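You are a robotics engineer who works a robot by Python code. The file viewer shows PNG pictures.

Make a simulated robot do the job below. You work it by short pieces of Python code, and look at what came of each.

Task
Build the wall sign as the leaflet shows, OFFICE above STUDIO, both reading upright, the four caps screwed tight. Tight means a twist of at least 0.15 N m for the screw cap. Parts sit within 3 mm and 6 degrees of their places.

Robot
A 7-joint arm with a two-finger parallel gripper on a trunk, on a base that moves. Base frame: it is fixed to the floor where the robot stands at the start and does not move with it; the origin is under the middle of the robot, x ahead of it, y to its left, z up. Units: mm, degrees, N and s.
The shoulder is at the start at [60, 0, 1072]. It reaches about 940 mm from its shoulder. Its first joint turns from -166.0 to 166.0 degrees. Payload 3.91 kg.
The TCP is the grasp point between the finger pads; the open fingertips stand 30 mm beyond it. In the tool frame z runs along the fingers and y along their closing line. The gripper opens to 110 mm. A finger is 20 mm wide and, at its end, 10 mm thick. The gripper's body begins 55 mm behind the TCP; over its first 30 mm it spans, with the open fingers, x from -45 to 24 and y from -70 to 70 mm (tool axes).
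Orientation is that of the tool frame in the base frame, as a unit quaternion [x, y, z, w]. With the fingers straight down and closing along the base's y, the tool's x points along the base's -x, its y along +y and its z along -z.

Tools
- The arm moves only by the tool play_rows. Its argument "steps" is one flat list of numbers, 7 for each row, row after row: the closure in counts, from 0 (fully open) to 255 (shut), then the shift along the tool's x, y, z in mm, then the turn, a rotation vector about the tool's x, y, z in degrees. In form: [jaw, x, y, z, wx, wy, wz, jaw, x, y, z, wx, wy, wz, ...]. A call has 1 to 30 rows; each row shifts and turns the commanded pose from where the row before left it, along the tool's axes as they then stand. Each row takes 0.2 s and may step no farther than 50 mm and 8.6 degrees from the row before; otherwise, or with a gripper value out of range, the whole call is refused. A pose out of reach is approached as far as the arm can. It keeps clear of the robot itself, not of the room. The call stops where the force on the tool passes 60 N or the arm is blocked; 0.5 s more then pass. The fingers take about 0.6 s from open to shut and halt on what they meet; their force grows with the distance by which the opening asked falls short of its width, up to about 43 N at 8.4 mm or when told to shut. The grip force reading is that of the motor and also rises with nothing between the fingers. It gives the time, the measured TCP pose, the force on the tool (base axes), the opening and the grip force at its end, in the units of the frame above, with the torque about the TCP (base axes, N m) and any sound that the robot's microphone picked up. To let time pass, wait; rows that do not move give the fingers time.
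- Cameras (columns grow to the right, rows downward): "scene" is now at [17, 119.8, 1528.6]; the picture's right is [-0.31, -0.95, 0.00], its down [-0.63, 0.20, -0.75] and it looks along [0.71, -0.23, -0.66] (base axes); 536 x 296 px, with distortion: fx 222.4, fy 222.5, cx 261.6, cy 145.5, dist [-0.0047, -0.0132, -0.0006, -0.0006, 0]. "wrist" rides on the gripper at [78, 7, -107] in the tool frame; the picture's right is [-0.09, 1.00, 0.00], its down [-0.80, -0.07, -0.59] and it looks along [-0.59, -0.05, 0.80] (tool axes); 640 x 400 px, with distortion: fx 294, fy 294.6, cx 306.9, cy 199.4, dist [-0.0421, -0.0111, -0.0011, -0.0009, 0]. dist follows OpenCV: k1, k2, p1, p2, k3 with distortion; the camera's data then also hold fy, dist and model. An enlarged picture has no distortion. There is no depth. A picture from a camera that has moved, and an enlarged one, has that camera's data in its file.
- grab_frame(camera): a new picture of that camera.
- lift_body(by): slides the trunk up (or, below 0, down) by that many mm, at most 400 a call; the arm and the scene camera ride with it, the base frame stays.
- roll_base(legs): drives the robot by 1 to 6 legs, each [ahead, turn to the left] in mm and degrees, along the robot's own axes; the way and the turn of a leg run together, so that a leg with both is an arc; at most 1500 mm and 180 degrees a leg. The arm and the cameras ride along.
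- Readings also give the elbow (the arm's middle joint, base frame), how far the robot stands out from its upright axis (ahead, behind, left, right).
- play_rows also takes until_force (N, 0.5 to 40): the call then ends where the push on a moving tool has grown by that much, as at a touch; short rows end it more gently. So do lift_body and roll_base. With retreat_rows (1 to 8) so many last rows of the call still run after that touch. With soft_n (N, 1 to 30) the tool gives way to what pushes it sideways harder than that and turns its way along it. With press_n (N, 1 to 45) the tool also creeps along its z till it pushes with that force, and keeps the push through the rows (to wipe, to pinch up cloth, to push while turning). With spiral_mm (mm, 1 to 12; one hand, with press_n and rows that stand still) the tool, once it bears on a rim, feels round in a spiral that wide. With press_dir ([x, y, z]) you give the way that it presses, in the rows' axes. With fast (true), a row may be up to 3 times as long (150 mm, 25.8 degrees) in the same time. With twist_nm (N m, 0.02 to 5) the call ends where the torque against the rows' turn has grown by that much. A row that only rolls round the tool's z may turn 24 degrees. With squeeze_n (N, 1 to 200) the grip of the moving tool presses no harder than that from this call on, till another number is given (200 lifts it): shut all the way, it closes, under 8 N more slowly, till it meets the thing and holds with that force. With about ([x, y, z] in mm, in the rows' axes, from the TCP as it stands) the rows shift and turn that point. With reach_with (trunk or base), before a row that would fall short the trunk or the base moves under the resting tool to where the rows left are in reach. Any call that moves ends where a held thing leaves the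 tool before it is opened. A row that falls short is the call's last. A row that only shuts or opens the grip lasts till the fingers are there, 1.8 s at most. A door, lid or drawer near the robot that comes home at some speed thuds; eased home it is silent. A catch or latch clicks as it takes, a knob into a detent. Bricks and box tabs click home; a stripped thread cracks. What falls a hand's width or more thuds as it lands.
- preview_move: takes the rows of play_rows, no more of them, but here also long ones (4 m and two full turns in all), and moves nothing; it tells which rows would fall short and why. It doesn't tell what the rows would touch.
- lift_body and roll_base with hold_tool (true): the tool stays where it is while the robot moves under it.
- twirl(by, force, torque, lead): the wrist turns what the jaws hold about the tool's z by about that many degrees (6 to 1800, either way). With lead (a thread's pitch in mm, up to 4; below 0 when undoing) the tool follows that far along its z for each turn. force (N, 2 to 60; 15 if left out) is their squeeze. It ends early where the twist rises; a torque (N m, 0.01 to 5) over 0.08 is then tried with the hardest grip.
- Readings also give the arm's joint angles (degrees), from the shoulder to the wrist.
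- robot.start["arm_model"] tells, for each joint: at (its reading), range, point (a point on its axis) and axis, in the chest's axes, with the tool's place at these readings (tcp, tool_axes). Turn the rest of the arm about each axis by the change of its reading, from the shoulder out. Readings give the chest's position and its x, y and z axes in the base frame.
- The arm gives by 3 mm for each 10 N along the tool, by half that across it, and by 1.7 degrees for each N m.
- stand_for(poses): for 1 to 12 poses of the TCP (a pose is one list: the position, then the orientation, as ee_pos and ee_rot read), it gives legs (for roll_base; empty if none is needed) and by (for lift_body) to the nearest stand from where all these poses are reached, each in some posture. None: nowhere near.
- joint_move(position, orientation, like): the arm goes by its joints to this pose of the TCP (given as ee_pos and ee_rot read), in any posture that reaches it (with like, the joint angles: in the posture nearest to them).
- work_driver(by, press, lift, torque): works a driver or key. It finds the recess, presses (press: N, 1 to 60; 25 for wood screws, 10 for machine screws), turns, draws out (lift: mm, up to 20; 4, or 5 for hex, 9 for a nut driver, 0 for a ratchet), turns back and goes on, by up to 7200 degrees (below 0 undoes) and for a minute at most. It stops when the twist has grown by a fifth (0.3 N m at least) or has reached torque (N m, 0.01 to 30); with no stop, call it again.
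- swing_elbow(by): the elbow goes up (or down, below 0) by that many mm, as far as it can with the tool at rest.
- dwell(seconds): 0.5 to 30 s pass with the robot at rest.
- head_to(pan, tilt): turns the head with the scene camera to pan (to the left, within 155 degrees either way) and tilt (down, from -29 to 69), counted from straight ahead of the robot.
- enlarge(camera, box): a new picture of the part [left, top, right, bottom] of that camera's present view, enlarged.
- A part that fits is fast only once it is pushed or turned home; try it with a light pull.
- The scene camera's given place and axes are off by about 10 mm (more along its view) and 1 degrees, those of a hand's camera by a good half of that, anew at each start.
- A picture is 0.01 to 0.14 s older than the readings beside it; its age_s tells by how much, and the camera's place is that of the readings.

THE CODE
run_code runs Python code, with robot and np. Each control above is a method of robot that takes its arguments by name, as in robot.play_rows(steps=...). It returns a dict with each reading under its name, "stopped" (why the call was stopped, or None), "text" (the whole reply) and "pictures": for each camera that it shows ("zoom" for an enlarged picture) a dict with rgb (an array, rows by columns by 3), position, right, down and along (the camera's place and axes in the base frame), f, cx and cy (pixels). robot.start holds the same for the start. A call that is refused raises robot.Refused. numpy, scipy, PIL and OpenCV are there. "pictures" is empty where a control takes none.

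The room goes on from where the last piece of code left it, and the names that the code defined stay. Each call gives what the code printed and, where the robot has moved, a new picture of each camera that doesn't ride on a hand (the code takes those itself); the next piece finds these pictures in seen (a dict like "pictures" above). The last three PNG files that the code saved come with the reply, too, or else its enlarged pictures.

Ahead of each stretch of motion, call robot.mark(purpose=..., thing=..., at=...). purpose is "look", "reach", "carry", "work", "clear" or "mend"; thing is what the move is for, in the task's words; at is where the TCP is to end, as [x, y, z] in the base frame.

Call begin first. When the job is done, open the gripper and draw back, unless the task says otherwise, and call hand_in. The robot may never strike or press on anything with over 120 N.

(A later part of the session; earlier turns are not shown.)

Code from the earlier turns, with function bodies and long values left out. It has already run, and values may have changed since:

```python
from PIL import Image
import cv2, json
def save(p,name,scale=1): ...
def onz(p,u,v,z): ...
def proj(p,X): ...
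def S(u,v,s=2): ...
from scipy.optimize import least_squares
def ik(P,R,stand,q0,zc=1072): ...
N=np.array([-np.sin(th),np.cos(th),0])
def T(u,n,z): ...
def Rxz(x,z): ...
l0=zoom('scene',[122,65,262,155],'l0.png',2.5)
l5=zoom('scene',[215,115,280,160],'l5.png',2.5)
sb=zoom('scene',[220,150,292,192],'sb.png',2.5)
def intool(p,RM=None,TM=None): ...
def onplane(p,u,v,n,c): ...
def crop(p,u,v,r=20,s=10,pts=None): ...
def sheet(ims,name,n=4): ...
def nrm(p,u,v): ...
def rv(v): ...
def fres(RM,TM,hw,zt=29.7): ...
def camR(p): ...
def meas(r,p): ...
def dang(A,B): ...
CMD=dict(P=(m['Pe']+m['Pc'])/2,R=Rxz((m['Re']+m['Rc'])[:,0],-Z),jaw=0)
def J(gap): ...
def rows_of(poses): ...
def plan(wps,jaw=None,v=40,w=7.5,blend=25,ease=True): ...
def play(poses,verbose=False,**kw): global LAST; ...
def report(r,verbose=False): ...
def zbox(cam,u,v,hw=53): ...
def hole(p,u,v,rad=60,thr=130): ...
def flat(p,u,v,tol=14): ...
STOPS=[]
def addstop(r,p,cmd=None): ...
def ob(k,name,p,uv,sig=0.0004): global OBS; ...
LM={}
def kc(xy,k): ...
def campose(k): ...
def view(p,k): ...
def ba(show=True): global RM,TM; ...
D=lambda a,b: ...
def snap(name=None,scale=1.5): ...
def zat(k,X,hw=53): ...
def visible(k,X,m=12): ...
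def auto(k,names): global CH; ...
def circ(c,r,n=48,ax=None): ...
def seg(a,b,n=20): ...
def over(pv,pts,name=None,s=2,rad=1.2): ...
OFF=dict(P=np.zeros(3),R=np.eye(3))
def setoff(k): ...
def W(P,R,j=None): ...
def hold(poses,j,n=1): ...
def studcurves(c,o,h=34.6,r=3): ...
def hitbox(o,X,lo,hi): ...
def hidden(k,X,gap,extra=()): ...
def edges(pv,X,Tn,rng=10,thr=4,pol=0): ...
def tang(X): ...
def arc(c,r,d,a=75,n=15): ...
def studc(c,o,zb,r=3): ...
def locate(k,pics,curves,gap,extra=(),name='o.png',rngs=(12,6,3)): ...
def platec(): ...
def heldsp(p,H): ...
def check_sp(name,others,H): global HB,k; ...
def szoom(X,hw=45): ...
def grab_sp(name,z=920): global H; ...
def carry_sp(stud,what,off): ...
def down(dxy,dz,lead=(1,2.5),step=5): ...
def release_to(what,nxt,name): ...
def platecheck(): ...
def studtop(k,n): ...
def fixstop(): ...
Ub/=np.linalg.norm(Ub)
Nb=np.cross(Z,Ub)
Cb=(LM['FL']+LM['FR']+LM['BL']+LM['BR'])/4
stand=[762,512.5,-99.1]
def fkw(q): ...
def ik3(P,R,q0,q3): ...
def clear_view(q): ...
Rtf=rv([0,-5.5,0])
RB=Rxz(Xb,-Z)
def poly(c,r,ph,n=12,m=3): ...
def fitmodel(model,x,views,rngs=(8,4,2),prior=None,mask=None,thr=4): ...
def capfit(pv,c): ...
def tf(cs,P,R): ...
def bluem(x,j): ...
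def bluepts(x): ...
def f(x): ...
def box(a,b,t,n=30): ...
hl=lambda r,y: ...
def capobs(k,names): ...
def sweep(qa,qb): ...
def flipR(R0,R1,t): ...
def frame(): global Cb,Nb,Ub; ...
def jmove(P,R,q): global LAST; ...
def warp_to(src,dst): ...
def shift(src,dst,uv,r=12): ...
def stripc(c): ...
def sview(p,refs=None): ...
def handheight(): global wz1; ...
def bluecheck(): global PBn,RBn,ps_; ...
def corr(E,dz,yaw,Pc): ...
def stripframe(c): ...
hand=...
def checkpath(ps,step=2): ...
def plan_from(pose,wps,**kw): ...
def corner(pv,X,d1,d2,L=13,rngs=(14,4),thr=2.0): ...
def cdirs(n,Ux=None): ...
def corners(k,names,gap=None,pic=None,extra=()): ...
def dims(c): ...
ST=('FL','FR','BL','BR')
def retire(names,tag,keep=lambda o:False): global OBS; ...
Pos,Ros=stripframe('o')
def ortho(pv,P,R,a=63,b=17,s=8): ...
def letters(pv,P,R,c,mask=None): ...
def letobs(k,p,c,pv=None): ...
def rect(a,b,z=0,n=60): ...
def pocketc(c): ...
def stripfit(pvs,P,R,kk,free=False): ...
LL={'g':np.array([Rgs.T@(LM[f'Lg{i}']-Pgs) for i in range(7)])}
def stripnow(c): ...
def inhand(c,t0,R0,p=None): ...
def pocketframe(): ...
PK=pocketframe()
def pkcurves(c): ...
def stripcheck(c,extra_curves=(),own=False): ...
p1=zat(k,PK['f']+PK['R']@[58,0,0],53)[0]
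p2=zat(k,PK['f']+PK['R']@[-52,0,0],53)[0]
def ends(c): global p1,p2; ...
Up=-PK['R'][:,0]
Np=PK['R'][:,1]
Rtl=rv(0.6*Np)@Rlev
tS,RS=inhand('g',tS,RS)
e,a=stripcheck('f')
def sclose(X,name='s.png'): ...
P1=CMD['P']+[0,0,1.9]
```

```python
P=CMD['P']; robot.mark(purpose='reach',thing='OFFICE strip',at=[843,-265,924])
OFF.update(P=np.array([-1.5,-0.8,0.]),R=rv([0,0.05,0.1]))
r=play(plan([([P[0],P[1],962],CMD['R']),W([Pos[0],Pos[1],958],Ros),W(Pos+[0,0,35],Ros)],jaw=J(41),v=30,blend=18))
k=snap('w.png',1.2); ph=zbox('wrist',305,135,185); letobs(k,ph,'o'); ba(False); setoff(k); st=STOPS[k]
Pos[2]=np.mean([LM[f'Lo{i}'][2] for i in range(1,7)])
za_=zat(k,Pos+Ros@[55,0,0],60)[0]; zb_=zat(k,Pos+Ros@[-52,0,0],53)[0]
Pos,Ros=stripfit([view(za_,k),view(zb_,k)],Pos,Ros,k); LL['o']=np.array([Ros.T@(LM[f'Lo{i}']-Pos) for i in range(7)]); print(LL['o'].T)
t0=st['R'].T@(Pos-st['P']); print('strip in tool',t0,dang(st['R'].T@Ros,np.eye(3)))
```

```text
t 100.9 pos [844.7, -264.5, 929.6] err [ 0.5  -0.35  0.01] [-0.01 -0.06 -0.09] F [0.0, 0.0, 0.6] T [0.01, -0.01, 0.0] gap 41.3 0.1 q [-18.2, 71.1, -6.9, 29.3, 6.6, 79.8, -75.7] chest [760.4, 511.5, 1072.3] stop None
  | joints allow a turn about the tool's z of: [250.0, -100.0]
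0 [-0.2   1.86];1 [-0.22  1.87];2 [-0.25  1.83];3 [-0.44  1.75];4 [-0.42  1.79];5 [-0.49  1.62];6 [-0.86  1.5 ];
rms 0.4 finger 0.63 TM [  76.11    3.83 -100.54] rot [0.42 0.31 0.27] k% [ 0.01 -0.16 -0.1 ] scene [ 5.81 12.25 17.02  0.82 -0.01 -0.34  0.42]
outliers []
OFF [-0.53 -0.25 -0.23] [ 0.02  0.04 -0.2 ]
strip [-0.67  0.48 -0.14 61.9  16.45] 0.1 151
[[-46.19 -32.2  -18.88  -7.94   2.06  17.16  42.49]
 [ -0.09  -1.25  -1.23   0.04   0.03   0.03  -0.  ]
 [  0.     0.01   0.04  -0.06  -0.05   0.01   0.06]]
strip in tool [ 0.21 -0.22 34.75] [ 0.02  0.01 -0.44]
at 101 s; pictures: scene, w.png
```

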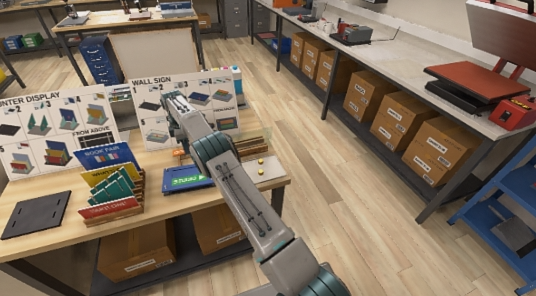

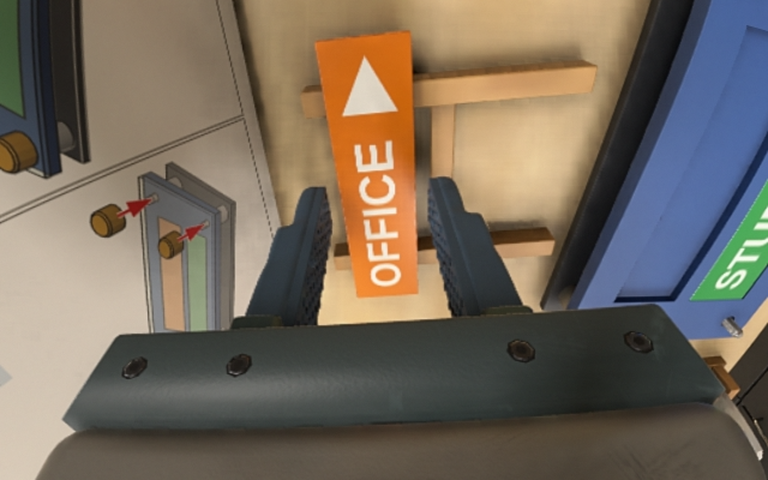

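```python
r=play([(CMD['P']+st['R']@[0.1,-0.1,3.5],CMD['R'],CMD['jaw']),(CMD['P']+st['R']@[0.2,-0.2,5.75],CMD['R'],CMD['jaw'])])
tS,RS=inhand('o',np.array([0,0,29.]),np.eye(3))
dz=tS[2]-29.1 if tS[2]>29.6 else 0
r=play(hold([(CMD['P']-[0,0,dz],CMD['R'],CMD['jaw'])] if dz else [],255),squeeze_n=16)
tS,RS=inhand('o',tS*[1,0,1],np.eye(3)); assert 31<r['finger_gap']<34
PK=pocketframe(); Rt=PK['R']@RS.T; Pt=PK['b']+[0,0,3.1+3.2]-Rt@tS
OFF.update(P=np.array([-0.3,-0.5,0]),R=rv([0.04,-0.04,0.15]))
robot.mark(purpose='carry',thing='OFFICE strip into the upper pocket',at=list(np.round(Pt-[0,0,4])))
P=CMD['P']; r=play(plan([([P[0],P[1],960],CMD['R']),W([Pt[0],Pt[1],960],Rt),W(Pt,Rt)],v=26,blend=14))
k=snap('w.png',1.2); tS,RS=inhand('o',tS,RS)
def stripcheck2(own=True):
    st=STOPS[k]
    pics=[zat(k,PK['C']+PK['R']@[50,0,0],115)[0],zat(k,PK['f']+PK['R']@[-25,0,0],130)[0]]
    X=pkcurves('f'); x0=np.r_[st['P']-st['P0'],dang(st['R'],st['R0'])]
    cs=[X[0],X[1][::-1],X[2][::-1],X[3]]+([pkcurves('b')[2][::-1]] if own else [])
    global edges
    e0=edges
    def ep(pv,X,Tn,rng=10,thr=4,pol=0):
        q=dict(pv); q['rgb']=np.repeat(np.clip(pv['rgb'][...,2:3].astype(int)*2-pv['rgb'][...,1:2]*1.3,0,255),3,2); return e0(q,X,Tn,rng,thr,POL)
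    edges=ep
    try: locate(k,pics,cs,34,[(tS+[-62.2,-16.7,0],tS+[62.2,16.7,3])],rngs=(10,5,2))
    finally: edges=e0
    Ps=st['P']+st['R']@(tS+RS@[0,0,3.1]); e=Ps-PK['b']; a=dang(st['R']@RS,PK['R']); print('strip bottom minus pocket top',e,a,'U,N',e@Up,e@Np); setoff(k); return e,a
pv=view(STOPS[k]['pic'],k); X=pkcurves('f')[0][40:42]; uv=proj(pv,X); t=uv[1]-uv[0]; POL=int(np.sign((proj(pv,X[0]+Np)[0]-uv[0])@[-t[1],t[0]]))
e,a=stripcheck2()
```

```text
t 101.5 pos [843.9, -264.4, 924.0] err [-0.07 -0.08  0.16] [-0.12 -0.06 -0.09] F [-0.2, -0.8, 0.3] T [-0.01, -0.04, 0.0] gap 41.3 0.0 q [-18.1, 71.7, -6.8, 29.0, 6.6, 79.5, -75.8] chest [760.3, 511.6, 1072.3] stop None
  | joints allow a turn about the tool's z of: [250.0, -100.0]
in hand [-0.18  0.73 28.99 -0.    0.28 -0.46] 7 0.94
t 102.8 pos [843.8, -264.0, 924.0] err [-0.17  0.32  0.16] [-0.01 -0.06 -0.09] F [-0.4, -0.2, 0.0] T [-0.03, -0.02, -0.01] gap 32.3 12.9 q [-18.0, 72.0, -6.8, 28.5, 6.6, 79.7, -75.7] chest [760.4, 511.5, 1072.3] stop None
  | mean force: [-0.16, 0.22, 0.41]
  | joints allow a turn about the tool's z of: [250.0, -100.0]
in hand [-0.03 -0.1  28.41 -0.    0.27  0.04] 7 1.65
pockets [ 870.23 -110.    -13.49   62.35   16.91   20.92] 5 0.04
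t 105.9 pos [864.8, -131.4, 943.4] err [-0.71 -1.69  0.11] [-0.16 -0.09 -0.07] F [0.4, 1.2, -0.1] T [0.01, 0.02, 0.02] gap 32.3 12.9 q [-25.6, 43.5, -8.7, 82.8, 7.7, 54.0, -70.8] chest [760.4, 511.5, 1072.6] stop None
  | joints allow a turn about the tool's z of: [280.0, -140.0]
in hand [-0.08 -0.1  28.46 -0.    0.28  0.03] 7 1.61
n 164 med 0.03 vs meas [-0.57  0.03 -0.32 -0.01 -0.01  0.1 ] P [ 863.85 -131.05  942.91]
strip bottom minus pocket top [-1.32 -0.95  2.78] [-0.19  0.   -0.13] U,N -1.058206979613598 -1.2355922643507937
OFF [-1.67 -1.34 -0.38] [-0.15 -0.04  0.01]
at 106 s; pictures: scene, w.png, o.png
```

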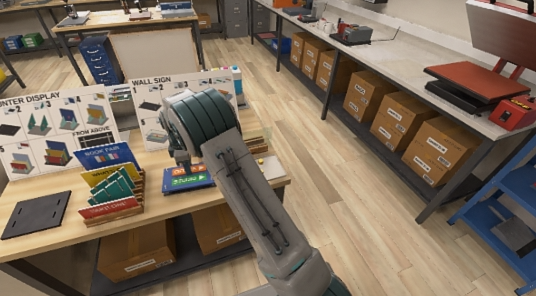

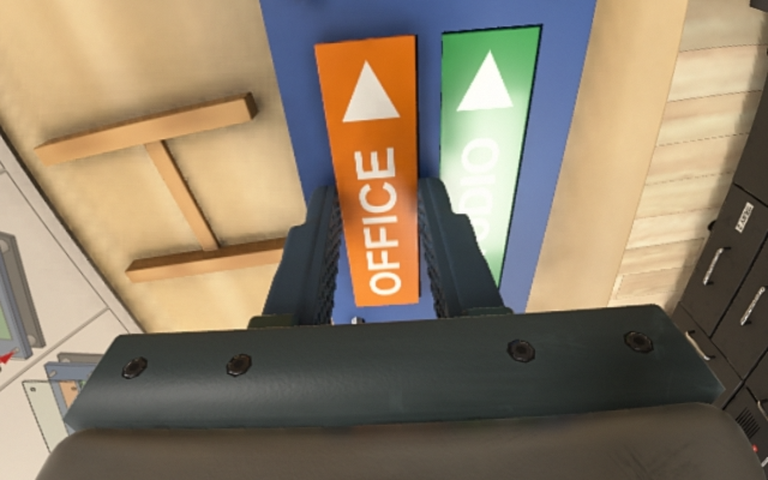

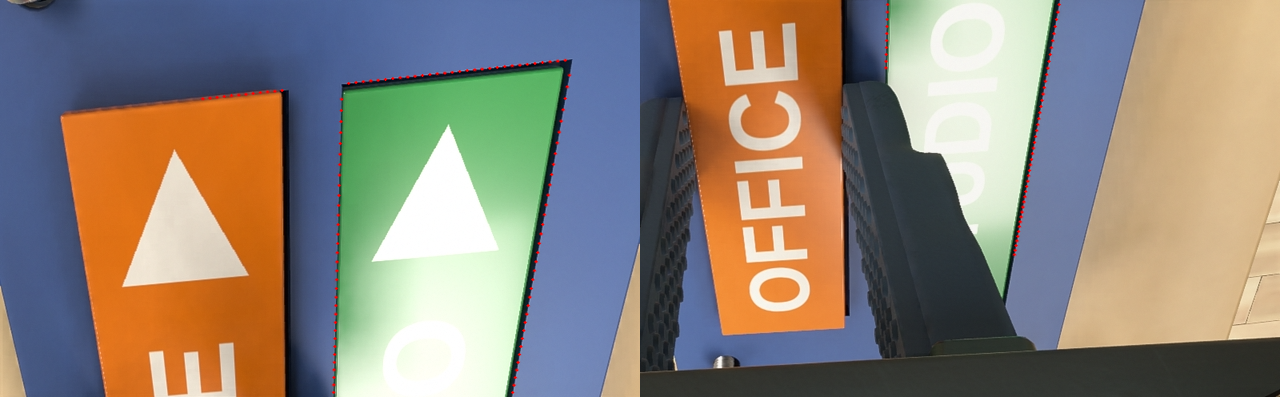

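```python
P1=CMD['P']-e*[1,1,0]; R1=rv([0,0,0.1])@CMD['R']
r=play([(P1-[0,0,1.0],R1,255),(P1-[0,0,2.2],R1,255)])
k=snap(); e,a=stripcheck2(False); ends('b')
```

```text
t 106.7 pos [865.6, -128.6, 941.7] err [-1.23  0.15  0.61] [-0.16 -0.09 -0.17] F [-0.1, 0.2, 1.2] T [0.04, 0.06, -0.03] gap 32.3 12.7 q [-25.7, 43.5, -8.7, 83.2, 7.6, 53.6, -70.6] chest [760.4, 511.6, 1072.6] stop None
  | joints allow a turn about the tool's z of: [280.0, -140.0]
n 145 med 0.04 vs meas [-0.92 -1.15 -0.52 -0.01 -0.01  0.05] P [ 864.54 -129.51  941.25]
strip bottom minus pocket top [-0.64  0.6   1.12] [-0.17  0.03 -0.15] U,N -0.7611642675953184 0.4317620518769313
OFF [-2.29 -0.75  0.17] [-0.13 -0.01 -0.11]
at 107 s; pictures: scene, o.png
```

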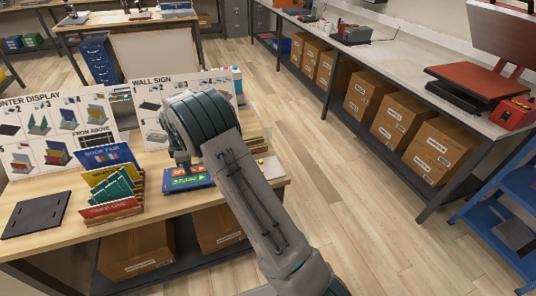

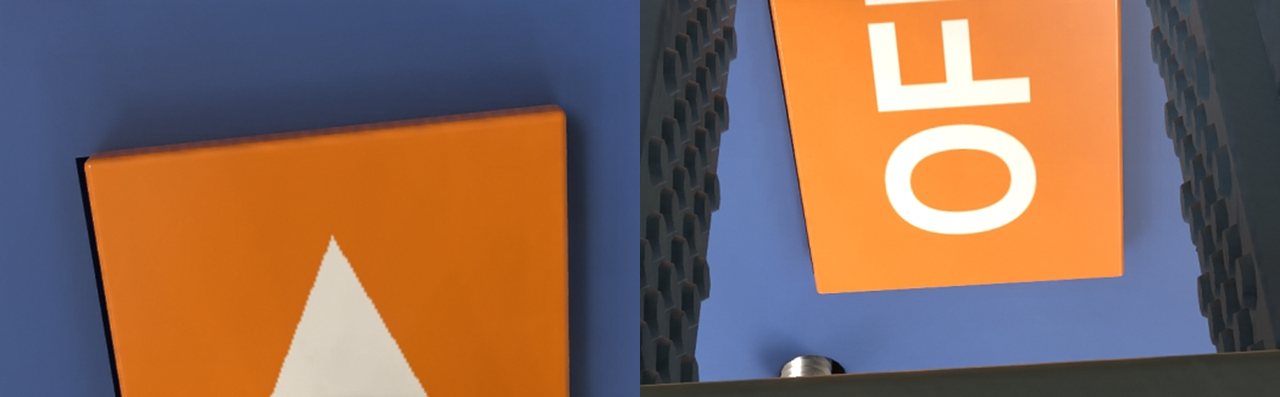

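```python
r=play([(CMD['P']+0.8*Up-0.25*Np-[0,0,0.7],CMD['R'],255)])
k=snap(); e,a=stripcheck2(False); ends('b')
```

```text
t 107.3 pos [867.3, -130.4, 939.4] err [-0.25 -1.22 -0.99] [-0.16 -0.09 -0.17] F [0.1, -0.7, 0.4] T [-0.01, 0.0, 0.05] gap 32.3 12.9 q [-25.7, 43.7, -8.6, 83.0, 7.7, 53.6, -70.5] chest [760.3, 511.5, 1072.6] stop None
  | joints allow a turn about the tool's z of: [280.0, -140.0]
n 120 med 0.02 vs meas [-0.06 -0.53  0.43  0.   -0.01  0.09] P [ 867.09 -130.39  940.15]
strip bottom minus pocket top [ 1.96 -0.29  0.02] [-0.18 -0.07 -0.12] U,N 1.9764588872993616 0.1788480847615881
OFF [-0.46 -1.2  -0.23] [-0.14 -0.11 -0.08]
at 107 s; pictures: scene, o.png
```

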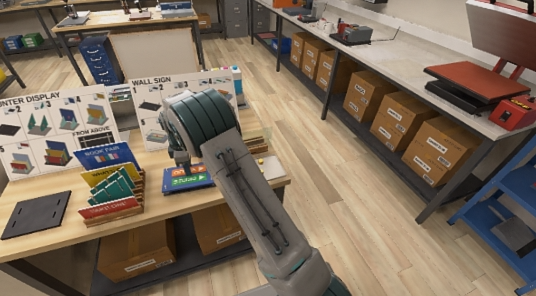

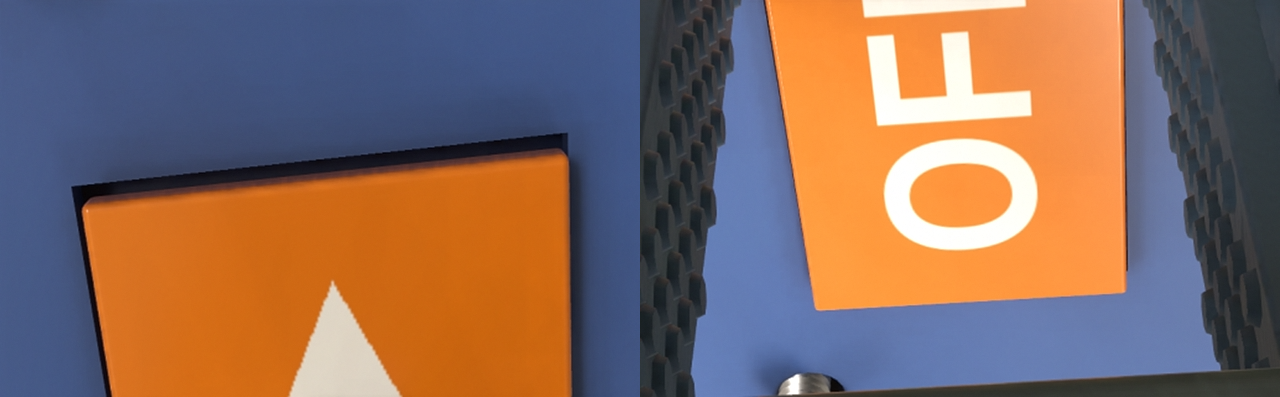

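```python
for zz in (31.5,32.,32.5):
    print([onz(view(p1,None),*a_,zz)-tS for a_ in ((72,186),(568,133))],[onz(view(p2,None),*a_,zz)-tS for a_ in ((1128-640,271),)])
print(onz(view(p1,None),325,174,tS[2]+2.6)-tS,onz(view(p2,None),970-640,301.5,tS[2]+.6)-tS)
st=STOPS[k]; st['P']=st['P']-1.2*Up; e,a=stripcheck2(True)
```

```text
[array([ 62.58, -17.14,   3.04]), array([62.61, 16.75,  3.04])] [array([-61.53,  16.89,   3.04])]
[array([ 62.52, -17.22,   3.54]), array([62.56, 16.8 ,  3.54])] [array([-62.05,  16.93,   3.54])]
[array([ 62.47, -17.3 ,   4.04]), array([62.51, 16.85,  4.04])] [array([-62.58,  16.98,   4.04])]
[61.76  0.23  2.6 ] [-62.16  -0.02   0.6 ]
n 178 med 0.04 vs meas [-1.66 -0.14  0.39  0.   -0.02  0.07] P [ 865.49 -129.99  940.11]
strip bottom minus pocket top [ 0.37  0.11 -0.03] [-0.18 -0.08 -0.14] U,N 0.3342049536129091 0.1893819702976963
OFF [-2.06 -0.81 -0.28] [-0.14 -0.12 -0.1 ]
at 107 s; pictures: o.png
```

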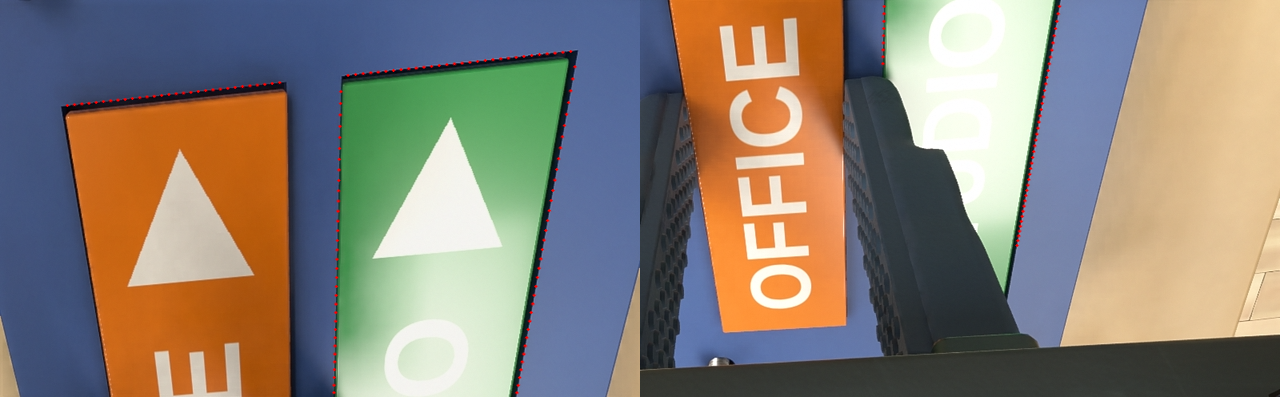

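```python
robot.mark(purpose='clear',thing='OFFICE strip',at=list(np.round(CMD['P']+[0,0,40])))
r=play(hold([],J(37)))
k=snap(); ends('b'); sclose(PK['C']);
```

```text
t 107.9 pos [867.7, -130.4, 939.5] err [ 0.15 -1.22 -0.89] [-0.15  0.02 -0.06] F [0.0, -0.4, 0.5] T [-0.02, -0.02, 0.01] gap 37.3 0.0 q [-25.8, 43.7, -8.6, 82.9, 7.6, 53.7, -70.4] chest [760.4, 511.5, 1072.6] stop None
  | mean force: [-0.19, 0.64, -0.08]
  | joints allow a turn about the tool's z of: [280.0, -140.0]
at 108 s; pictures: scene, o.png, s.png
```

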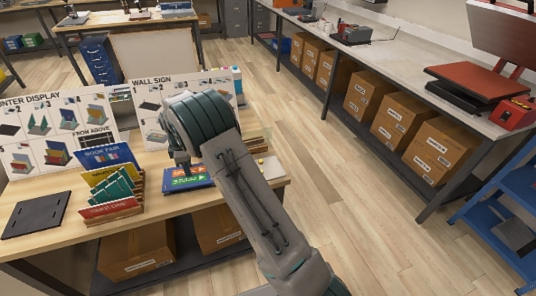

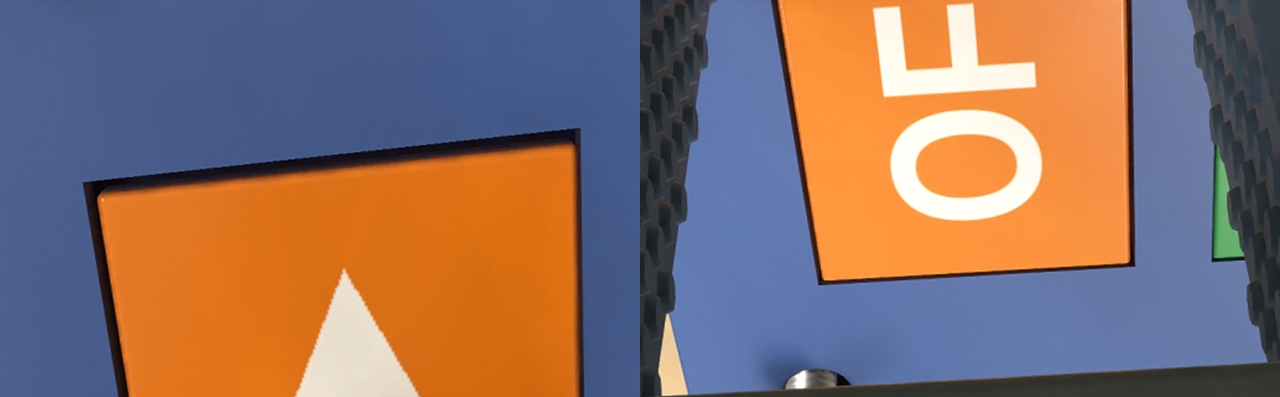

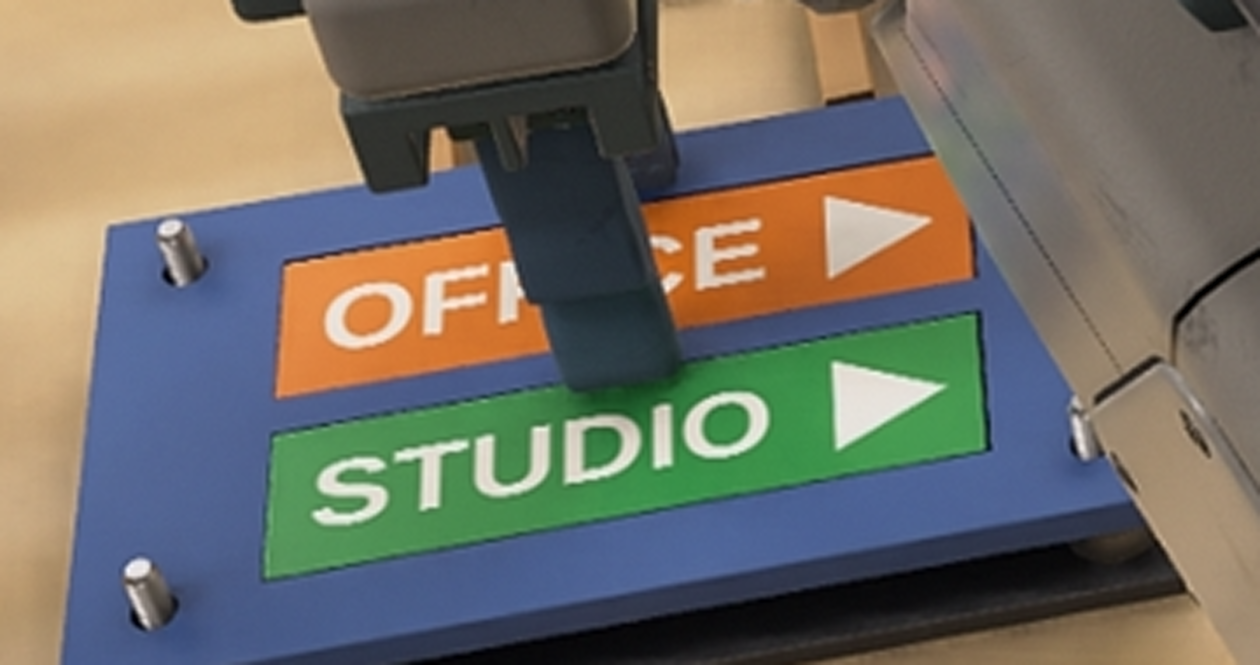

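```python
v5=view(l5,'s')
def covpose(x): R=rv([0,0,x[2]])@RB@rv([x[3],0,0]); return np.array([x[0],x[1],886.6])-54.7*R[:,2],R
CL=np.array([[-94.7,1.2,-54.7],[94.7,1.2,-54.7],[-94.7,1.2,54.7],[94.7,1.2,54.7],[-80,0,-40],[80,0,-40]]); CUV=np.array([S(*a,2.5) for a in [(328,345),(1075,192),(370,678),(1060,521),(394,383),(1018,249)]])
s=least_squares(lambda x:(proj(v5,CL@covpose(x)[1].T+covpose(x)[0])-CUV).ravel(),[603,-143,0,0]); print(s.x,s.fun); XC=s.x; PC,RC=covpose(s.x*[1,1,1,0])
ttf=np.array([0,0,20.5])+Rtf@[0,0,54.7]; Rg=RC@Rtf.T; Pg=PC-Rg@ttf; print(Pg)
P=CMD['P']; OFF.update(P=np.array([-1.5,0,0.5]),R=rv([0,0.05,0.05]))
robot.mark(purpose='reach',thing='clear pane',at=list(np.round(Pg)))
ps=plan([([P[0],P[1],975],CMD['R'],CMD['jaw']),([790,-135,1058],CMD['R']),W(Pg-45*Rg[:,2],Rg),W(Pg-19*Rg[:,2],Rg)],jaw=J(20),v=38,w=8,blend=22); checkpath(ps,1)
r=play(ps)
k=snap('w.png',1.2); hw=zbox('wrist',315,150,190); save(hw,'hw.png',2); ps_=szoom(Cb,45); save(ps_,'s.png',2.5)
```

```text
[ 602.98 -142.6    -0.1    -0.75] [-0.02  1.   -0.09  0.62  0.66  0.14  0.39 -0.35 -0.29 -1.37 -0.6   0.05]
[ 604.92 -142.89 1016.41]
0 [ 868. -129.  952.] [-26.  43.  -9.  82.   7.  55. -70.] 0.0 lowest over table 922.0 cover 82.0
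1 [ 864. -129.  974.] [-26.  41.  -9.  82.   7.  58. -71.] 0.0 lowest over table 944.0 cover 92.0
2 [ 843. -131. 1001.] [-24.  39.  -9.  81.   7.  61. -72.] 0.0 lowest over table 971.0 cover 101.0
3 [ 819. -133. 1027.] [-22.  37. -10.  79.   7.  64. -75.] 0.0 lowest over table 997.0 cover 106.0
4 [ 794. -135. 1051.] [-19.  36. -10.  77.   7.  67. -77.] 0.0 lowest over table 1021.0 cover 84.0
5 [ 761. -136. 1058.] [-17.  36. -11.  77.   6.  68. -80.] 0.0 lowest over table 1028.0 cover 58.0
6 [ 726. -138. 1059.] [-14.  36. -11.  76.   5.  69. -84.] 0.0 lowest over table 1029.0 cover 35.0
7 [ 691. -140. 1059.] [-11.  37. -12.  74.   4.  69. -88.] 0.0 lowest over table 1029.0 cover 35.0
8 [ 655. -141. 1060.] [ -8.  38. -12.  73.   4.  70. -92.] 0.0 lowest over table 1029.0 cover 39.0
9 [ 620. -143. 1060.] [ -6.  39. -13.  71.   3.  70. -95.] 0.0 lowest over table 1030.0 cover 43.0
10 [ 609. -143. 1047.] [ -5.  40. -13.  71.   3.  69. -96.] 0.0 lowest over table 1016.0 cover 35.0
11 [ 608. -143. 1035.] [ -5.  41. -13.  72.   3.  67. -97.] 0.0 lowest over table 1004.0 cover 31.0
t 110.7 pos [607.6, -143.5, 1034.4] err [-0.62 -0.34 -0.42] [ 0.04 -0.05  0.05] F [-0.2, 0.4, -0.7] T [-0.01, 0.02, 0.0] gap 19.4 0.0 q [-4.4, 40.8, -12.2, 72.1, 2.8, 67.4, -96.5] chest [760.2, 511.5, 1072.0] stop None
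  | joints allow a turn about the tool's z of: [300.0, -90.0]
at 111 s; pictures: scene, w.png, hw.png, s.png
```

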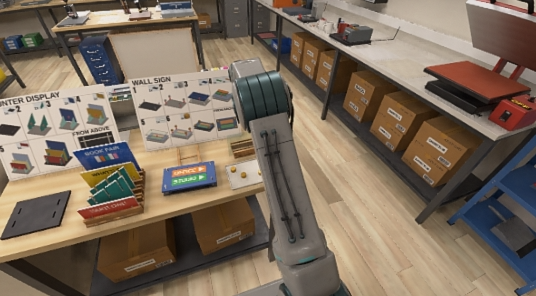

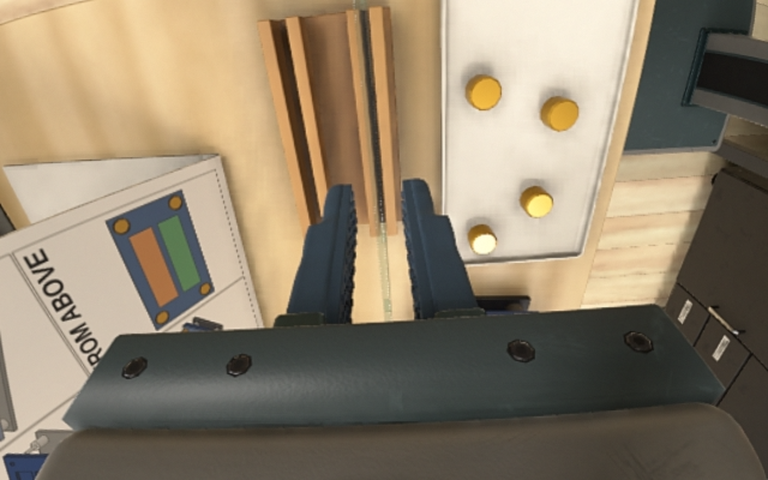

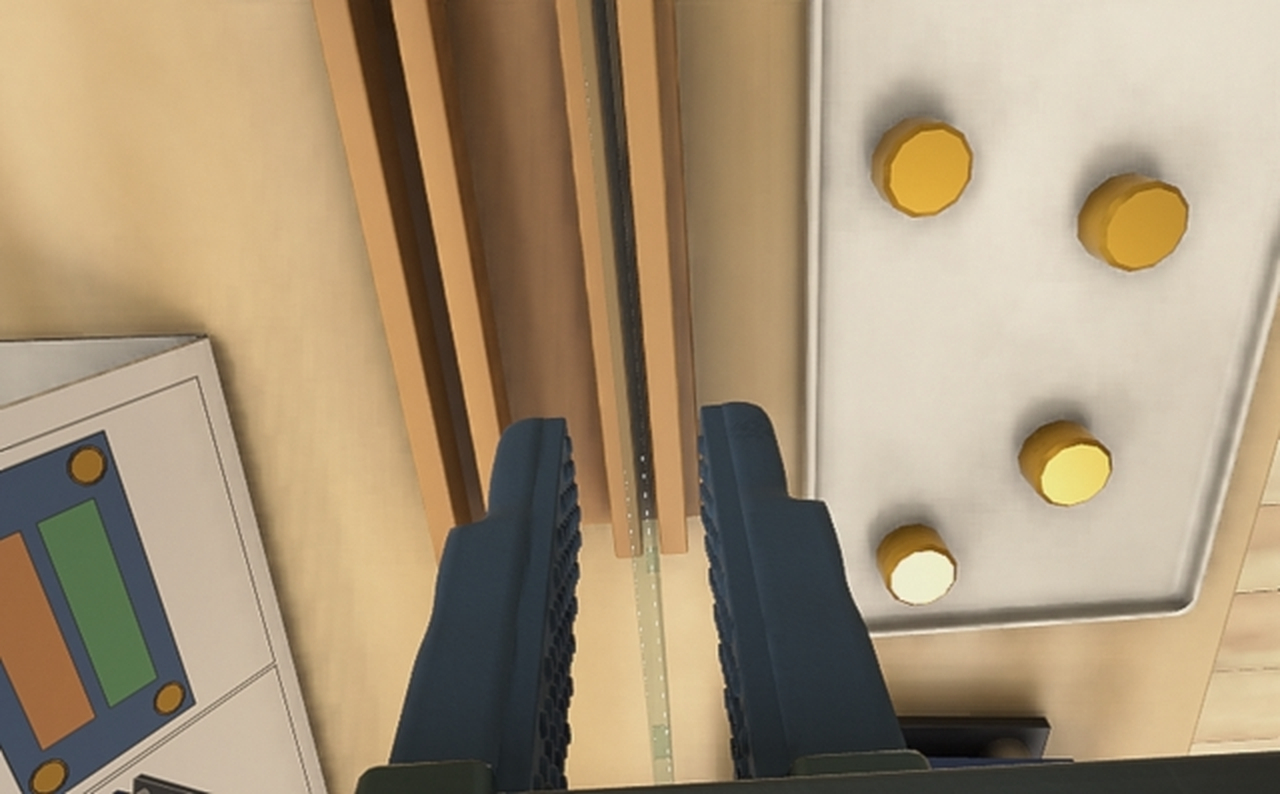

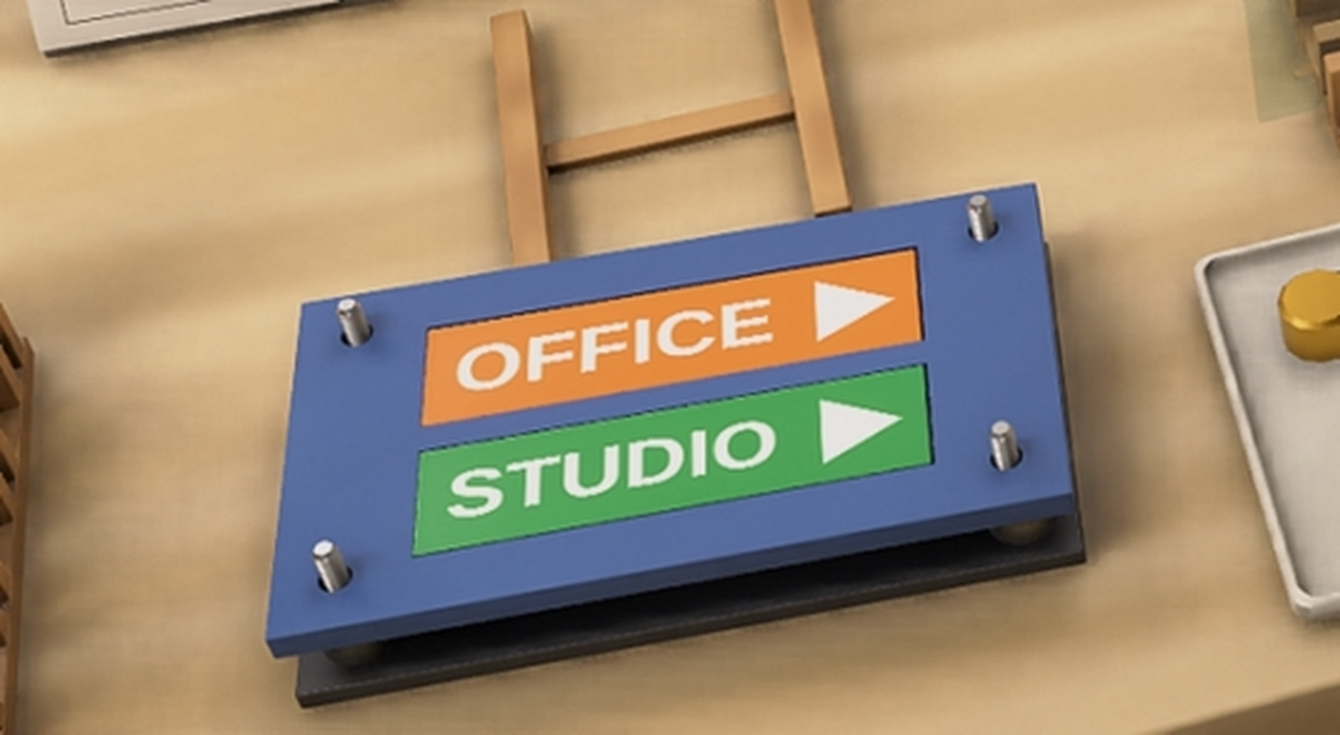

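```python
SC1=ps_
capobs(k,['cA','cB','cC','cD']); ba(False); setoff(k); st=STOPS[k]
pv=view(hw,k); Y=np.array([RC.T@(onz(pv,*S(*a),995.8)-PC) for a in ((586,100),(627,482),(643,476),(640,640),(656,636),(651,750),(666,750))]); print(Y.T)
print([RC.T@(onz(pv,*S(*a),z_)-PC) for a,z_ in (((641,555),916),((661,553),916),((645,520),886.6),((657,520),886.6))])
dy=Y[1:,1].mean(); PC=PC+dy*RC[:,1]; Pg=PC-Rg@ttf
r=play(hold(plan([W(Pg,Rg)],v=18),255),squeeze_n=30)
k=snap('w.png',1.2); capobs(k,['cA','cB','cC','cD']); ba(False); setoff(k); st=STOPS[k]
tH=st['R'].T@(PC-st['P']); RH=st['R'].T@RC; print(tH,ttf,dang(RH,Rtf))
```

```text
cA [ 9.73 14.73] [ 0.27 -0.61] 0.43
cB [9.5  6.46] [ 0.37 -1.06] 0.0
cC [ 9.53 21.23] [-0.24 -0.76] 0.04
cD [9.5  9.54] [-0.41 -0.56] 0.04
rms 0.41 finger 0.63 TM [  76.13    3.83 -100.5 ] rot [0.41 0.32 0.27] k% [ 0.01 -0.17 -0.05] scene [ 5.83 12.46 17.08  0.82 -0.02 -0.33  0.38]
outliers []
OFF [-1.51 -0.05  0.34] [ 0.14 -0.03 -0.09]
[[ 51.08  -8.38  -7.49 -41.71 -41.04 -69.4  -69.65]
 [ -2.99  -2.3    0.53  -2.65   0.44  -2.55   0.51]
 [-54.5  -54.5  -54.5  -54.5  -54.5  -54.5  -54.5 ]]
[array([-69.65,  -3.57,  25.3 ]), array([-69.48,   2.01,  25.3 ]), array([-74.5 ,  -2.32,  54.7 ]), array([-74.82,   1.35,  54.7 ])]
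t 112.8 pos [606.1, -145.2, 1014.7] err [-0.19 -1.37 -1.37] [-0.14  0.23 -0.07] F [0.1, 0.7, 0.6] T [0.02, 0.03, 0.02] gap 3.1 43.2 q [-4.4, 41.7, -11.9, 73.7, 2.7, 64.4, -96.3] chest [760.3, 511.6, 1072.0] stop None
  | joints allow a turn about the tool's z of: [300.0, -100.0]
cA [ 9.72 14.34] [ 0.74 -0.3 ] 0.63
cB [ 9.86 20.23] [ 0.89 -0.2 ] 0.34
cC [ 9.55 -8.22] [ 0.58 -0.58] 0.07
cD [9.55 9.44] [ 0.57 -0.61] 0.03
rms 0.41 finger 0.64 TM [  76.11    3.81 -100.51] rot [0.41 0.32 0.26] k% [ 0.01 -0.15 -0.06] scene [ 5.85 12.37 17.03  0.82 -0.01 -0.33  0.38]
outliers []
OFF [ 0.07 -0.81 -1.01] [-0.12  0.23 -0.03]
[-3.73  0.89 73.75] [-5.24  0.   74.95] [-0.29 -0.23  0.03]
at 113 s; pictures: scene, w.png
```

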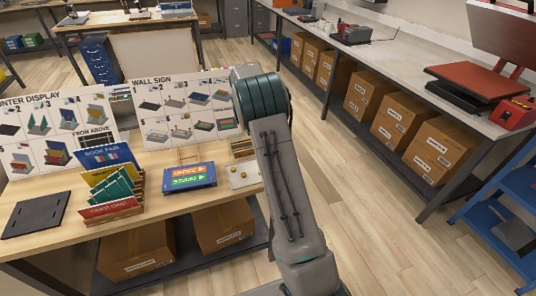

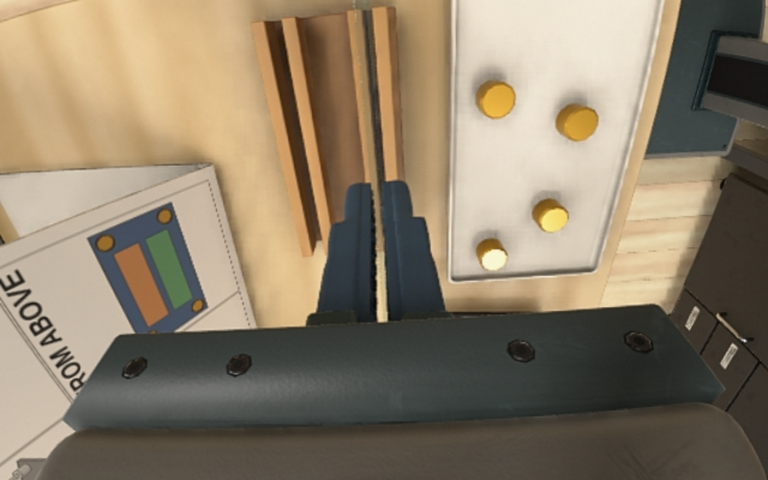

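```python
tH[1]=0; RH=rv([0,-5.7,0])
SREF=[(src,onz(view(SC1,'s'),*S(*a,2.5),890)) for src,a in ((sb,(1215,275)),(sb,(1295,600)),(l0,(50,45)),(sb,(1295,300)))]
pv=sview(SC1)
def studframe(pts):
    Lq=np.array([[80,40],[-80,40],[80,-40],[-80,-40.]])
    s=least_squares(lambda x:(Lq@rv([0,0,x[2]])[:2,:2].T+x[:2]-np.array(pts)[:,:2]).ravel(),[870,-111,-13.8]); print('studs',s.x,s.fun); return s.x
ZSt=np.mean([LM[n][2] for n in ST]); print(ZSt)
uvs=[]
for n,a in zip(ST,[(323,547),(1002,427),(347,304),(979,202)]):
    uvs.append(S(*a,2.5))
SX=studframe([onz(pv,*a,ZSt) for a in uvs]); studframe([LM[n] for n in ST])
sheet([crop(SC1,*a,r=12,s=10,pts=a) for a in uvs],'ch.png',4)
def setstuds(x):
    global Ub,Nb,Cb,STUD
    R=rv([0,0,x[2]]); Ub,Nb=R[:,0],R[:,1]; Cb=np.r_[x[:2],ZSt]; STUD={n:Cb+a*Ub+b*Nb for n,(a,b) in zip(ST,[(80,40),(-80,40),(80,-40),(-80,-40)])}
setstuds(SX)
Rc_=rv(3.5*Ub)@Rxz(Ub,-Nb); Rpl=Rc_@RH.T; far=np.array([0,-1.5,40.]); Ppl=(Cb-40*Nb)-Rc_@far-Rpl@tH; print(Ppl,Rc_[:,2])
wps=[W(Pg+[0,0,75],Rg),W([725,-105,1125],flipR(Rg,Rpl,.3)),W([848,-55,1062],flipR(Rg,Rpl,.7)),W(Ppl+[0,0,50],Rpl),W(Ppl+[0,0,10],Rpl)]
ps=plan(wps,v=31,w=8,blend=25); print(len(ps)); edge=np.vstack(box(94.5,54.5,3))@RH.T+tH
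q=np.array(LAST['joint angles'])
for i,(P_,R_,_) in enumerate(ps):
    q,err=ik(P_,R_,stand,q); X=edge@R_.T+P_; Hh=hand@R_.T+P_; ov=(Hh-Cb)@N<125
    if i%2==0 or i==len(ps)-1: print(i,P_.round(0),q.round(0),round(err,1),'lowest',X[:,2].min().round(),'ymin',X[:,1].min().round(),'hand',Hh[ov,2].min().round())
print(clear_view(q))
```

```text
scene shift [-0.08 -0.8 ] 3
919.1808215710145
studs [ 870.55 -110.69  -13.88] [ 0.03  0.25  0.42  0.34 -0.18 -0.06 -0.27 -0.53]
studs [ 870.59 -110.75  -13.59] [ 0.19  0.12  0.11 -0.21 -0.01  0.   -0.29  0.09]
[884.66 -38.51 927.62] [-0.24 -0.97 -0.06]
28
0 [ 606. -144. 1026.] [ -4.  41. -12.  73.   3.  66. -97.] 0.0 lowest 898.0 ymin -159.0 hand 995.0
2 [ 606. -143. 1077.] [ -4.  39. -12.  68.   2.  73. -97.] 0.0 lowest 948.0 ymin -158.0 hand 1046.0
4 [ 632. -134. 1100.] [-10.  36. -13.  71.  -6.  73. -99.] 0.0 lowest 961.0 ymin -136.0 hand 1068.0
6 [ 668. -123. 1110.] [-18.  32. -15.  78. -18.  70. -99.] 0.0 lowest 960.0 ymin -144.0 hand 1076.0
8 [ 704. -111. 1120.] [-27.  29. -15.  84. -29.  68. -99.] 0.0 lowest 966.0 ymin -157.0 hand 1085.0
10 [ 737.  -99. 1120.] [-34.  27. -16.  91. -42.  66. -98.] 0.0 lowest 968.0 ymin -171.0 hand 1084.0
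12 [ 764.  -88. 1106.] [-41.  27. -17.  99. -54.  63. -95.] 0.0 lowest 963.0 ymin -186.0 hand 1069.0
14 [ 792.  -77. 1092.] [-47.  27. -17. 107. -67.  62. -91.] 0.0 lowest 964.0 ymin -198.0 hand 1047.0
16 [ 820.  -66. 1077.] [-52.  28. -17. 114. -80.  62. -88.] 0.0 lowest 969.0 ymin -206.0 hand 1019.0
18 [ 846.  -55. 1062.] [-56.  30. -17. 120. -92.  64. -86.] 0.0 lowest 976.0 ymin -209.0 hand 994.0
20 [ 859.  -49. 1038.] [ -58.   33.  -18.  126. -106.   65.  -83.] 0.0 lowest 976.0 ymin -210.0 hand 964.0
22 [ 870.  -44. 1013.] [ -58.   37.  -19.  132. -121.   69.  -80.] 0.0 lowest 975.0 ymin -204.0 hand 956.0
24 [881. -39. 987.] [ -58.   41.  -21.  136. -135.   73.  -80.] 0.0 lowest 971.0 ymin -192.0 hand 954.0
26 [885. -38. 949.] [ -58.   48.  -21.  135. -139.   77.  -77.] 0.0 lowest 939.0 ymin -186.0 hand 916.0
27 [885. -38. 939.] [ -57.   50.  -20.  135. -139.   78.  -76.] 0.0 lowest 929.0 ymin -186.0 hand 906.0
[43, 90, 64, 108]
at 113 s; pictures: ch.png
```

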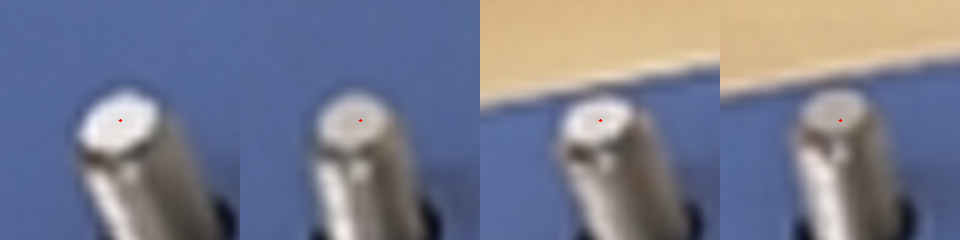

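```python
wps[-1]=W(Ppl+[0,0,16],Rpl); ps=plan(wps,v=31,w=8,blend=25)
robot.mark(purpose='carry',thing='clear pane onto the four studs',at=list(np.round(Ppl-[0,0,6])))
r=play(ps); k=snap('w.png',1.5); ps_=szoom(Cb,45); save(ps_,'s.png',2.5)
```

```text
t 119.1 pos [883.6, -37.4, 944.6] err [-0.99  0.3  -0.03] [ 0.14 -0.09  0.26] F [0.1, -1.0, -0.9] T [0.1, 0.01, 0.01] gap 3.4 26.5 q [-60.1, 49.5, -23.2, 135.1, -139.1, 76.3, -74.8] chest [760.5, 511.4, 1073.0] stop None
  | joints allow a turn about the tool's z of: [300.0, -170.0]
at 119 s; pictures: scene, w.png, s.png
```

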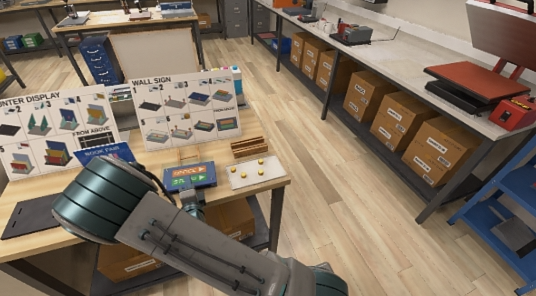

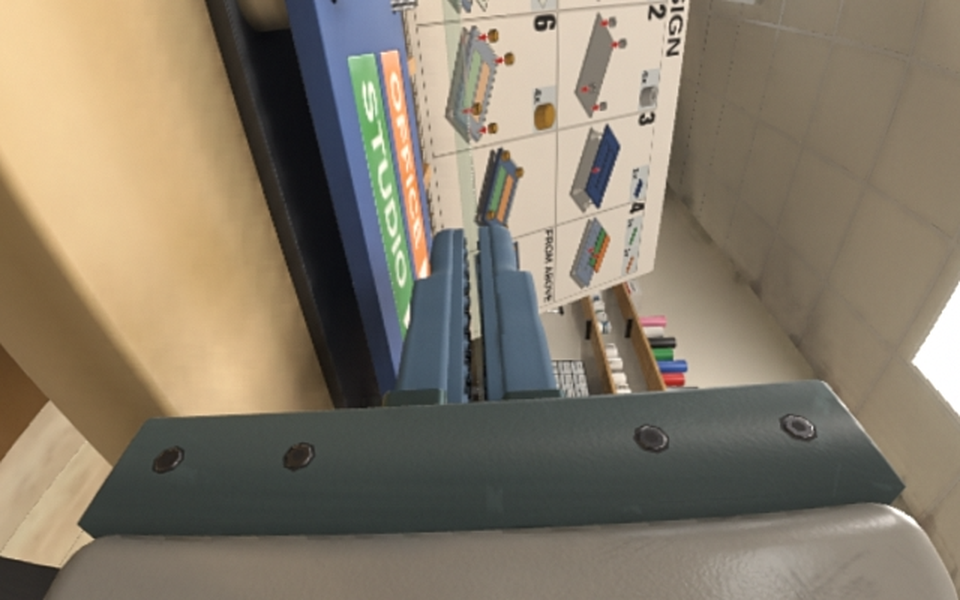

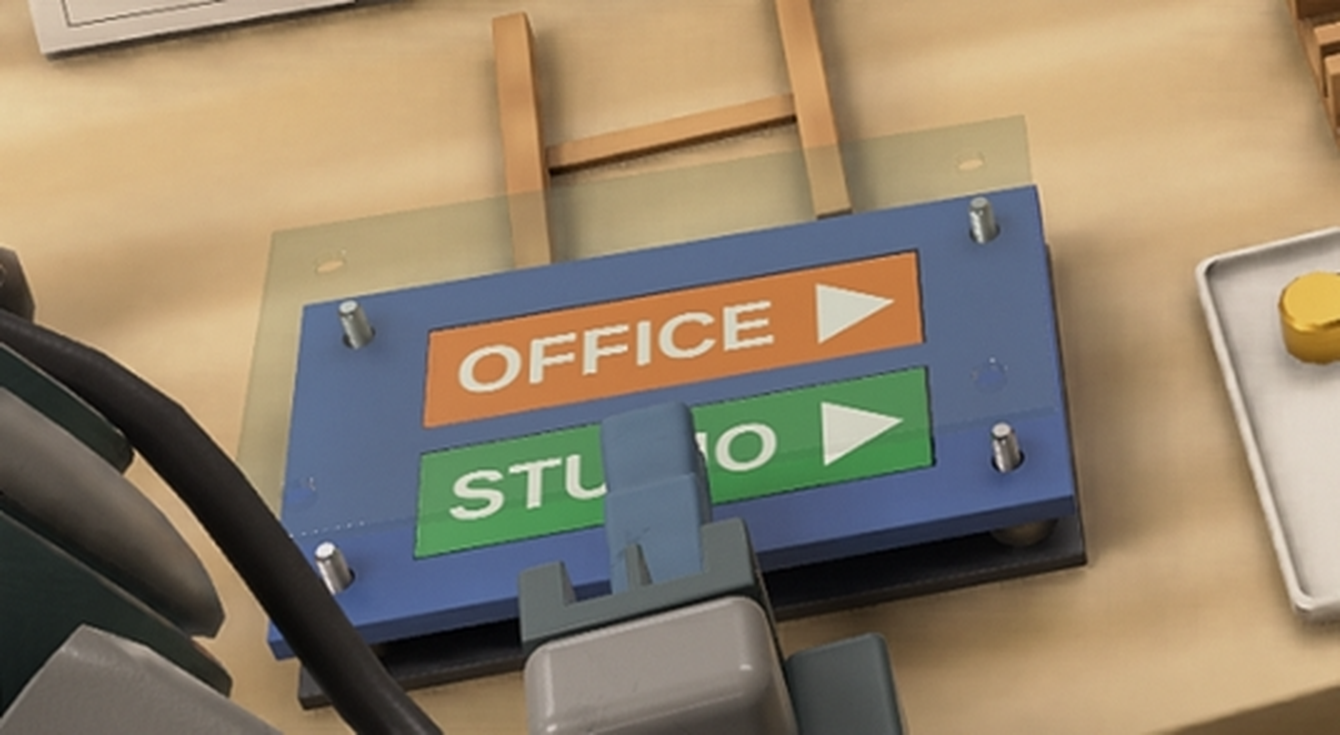

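```python
st=STOPS[k]; wz1=zbox('wrist',275,55,90); pv=view(wz1,k)
def bluetop(): return tf([seg([-94,s_*54.75,0.2],[94,s_*54.75,0.2],120) for s_ in (1,-1)],PK['C'],PK['R'])
cv=pkcurves('f')+pkcurves('b')+bluetop()+studc(STUD['BL'],campose(k)[0],PK['C'][2])+tf(box(94.7,54.7,3,80)[:4],st['P']+st['R']@tH,st['R']@RH)
over(pv,cv,'o.png',s=2,rad=1); print(st['Pe'],st['Pc'],st['Pf'])
```

```text
[883.6 -37.4 944.6] [884.84 -38.18 944.38] [883.05 -38.88 945.63]
at 119 s; pictures: o.png
```

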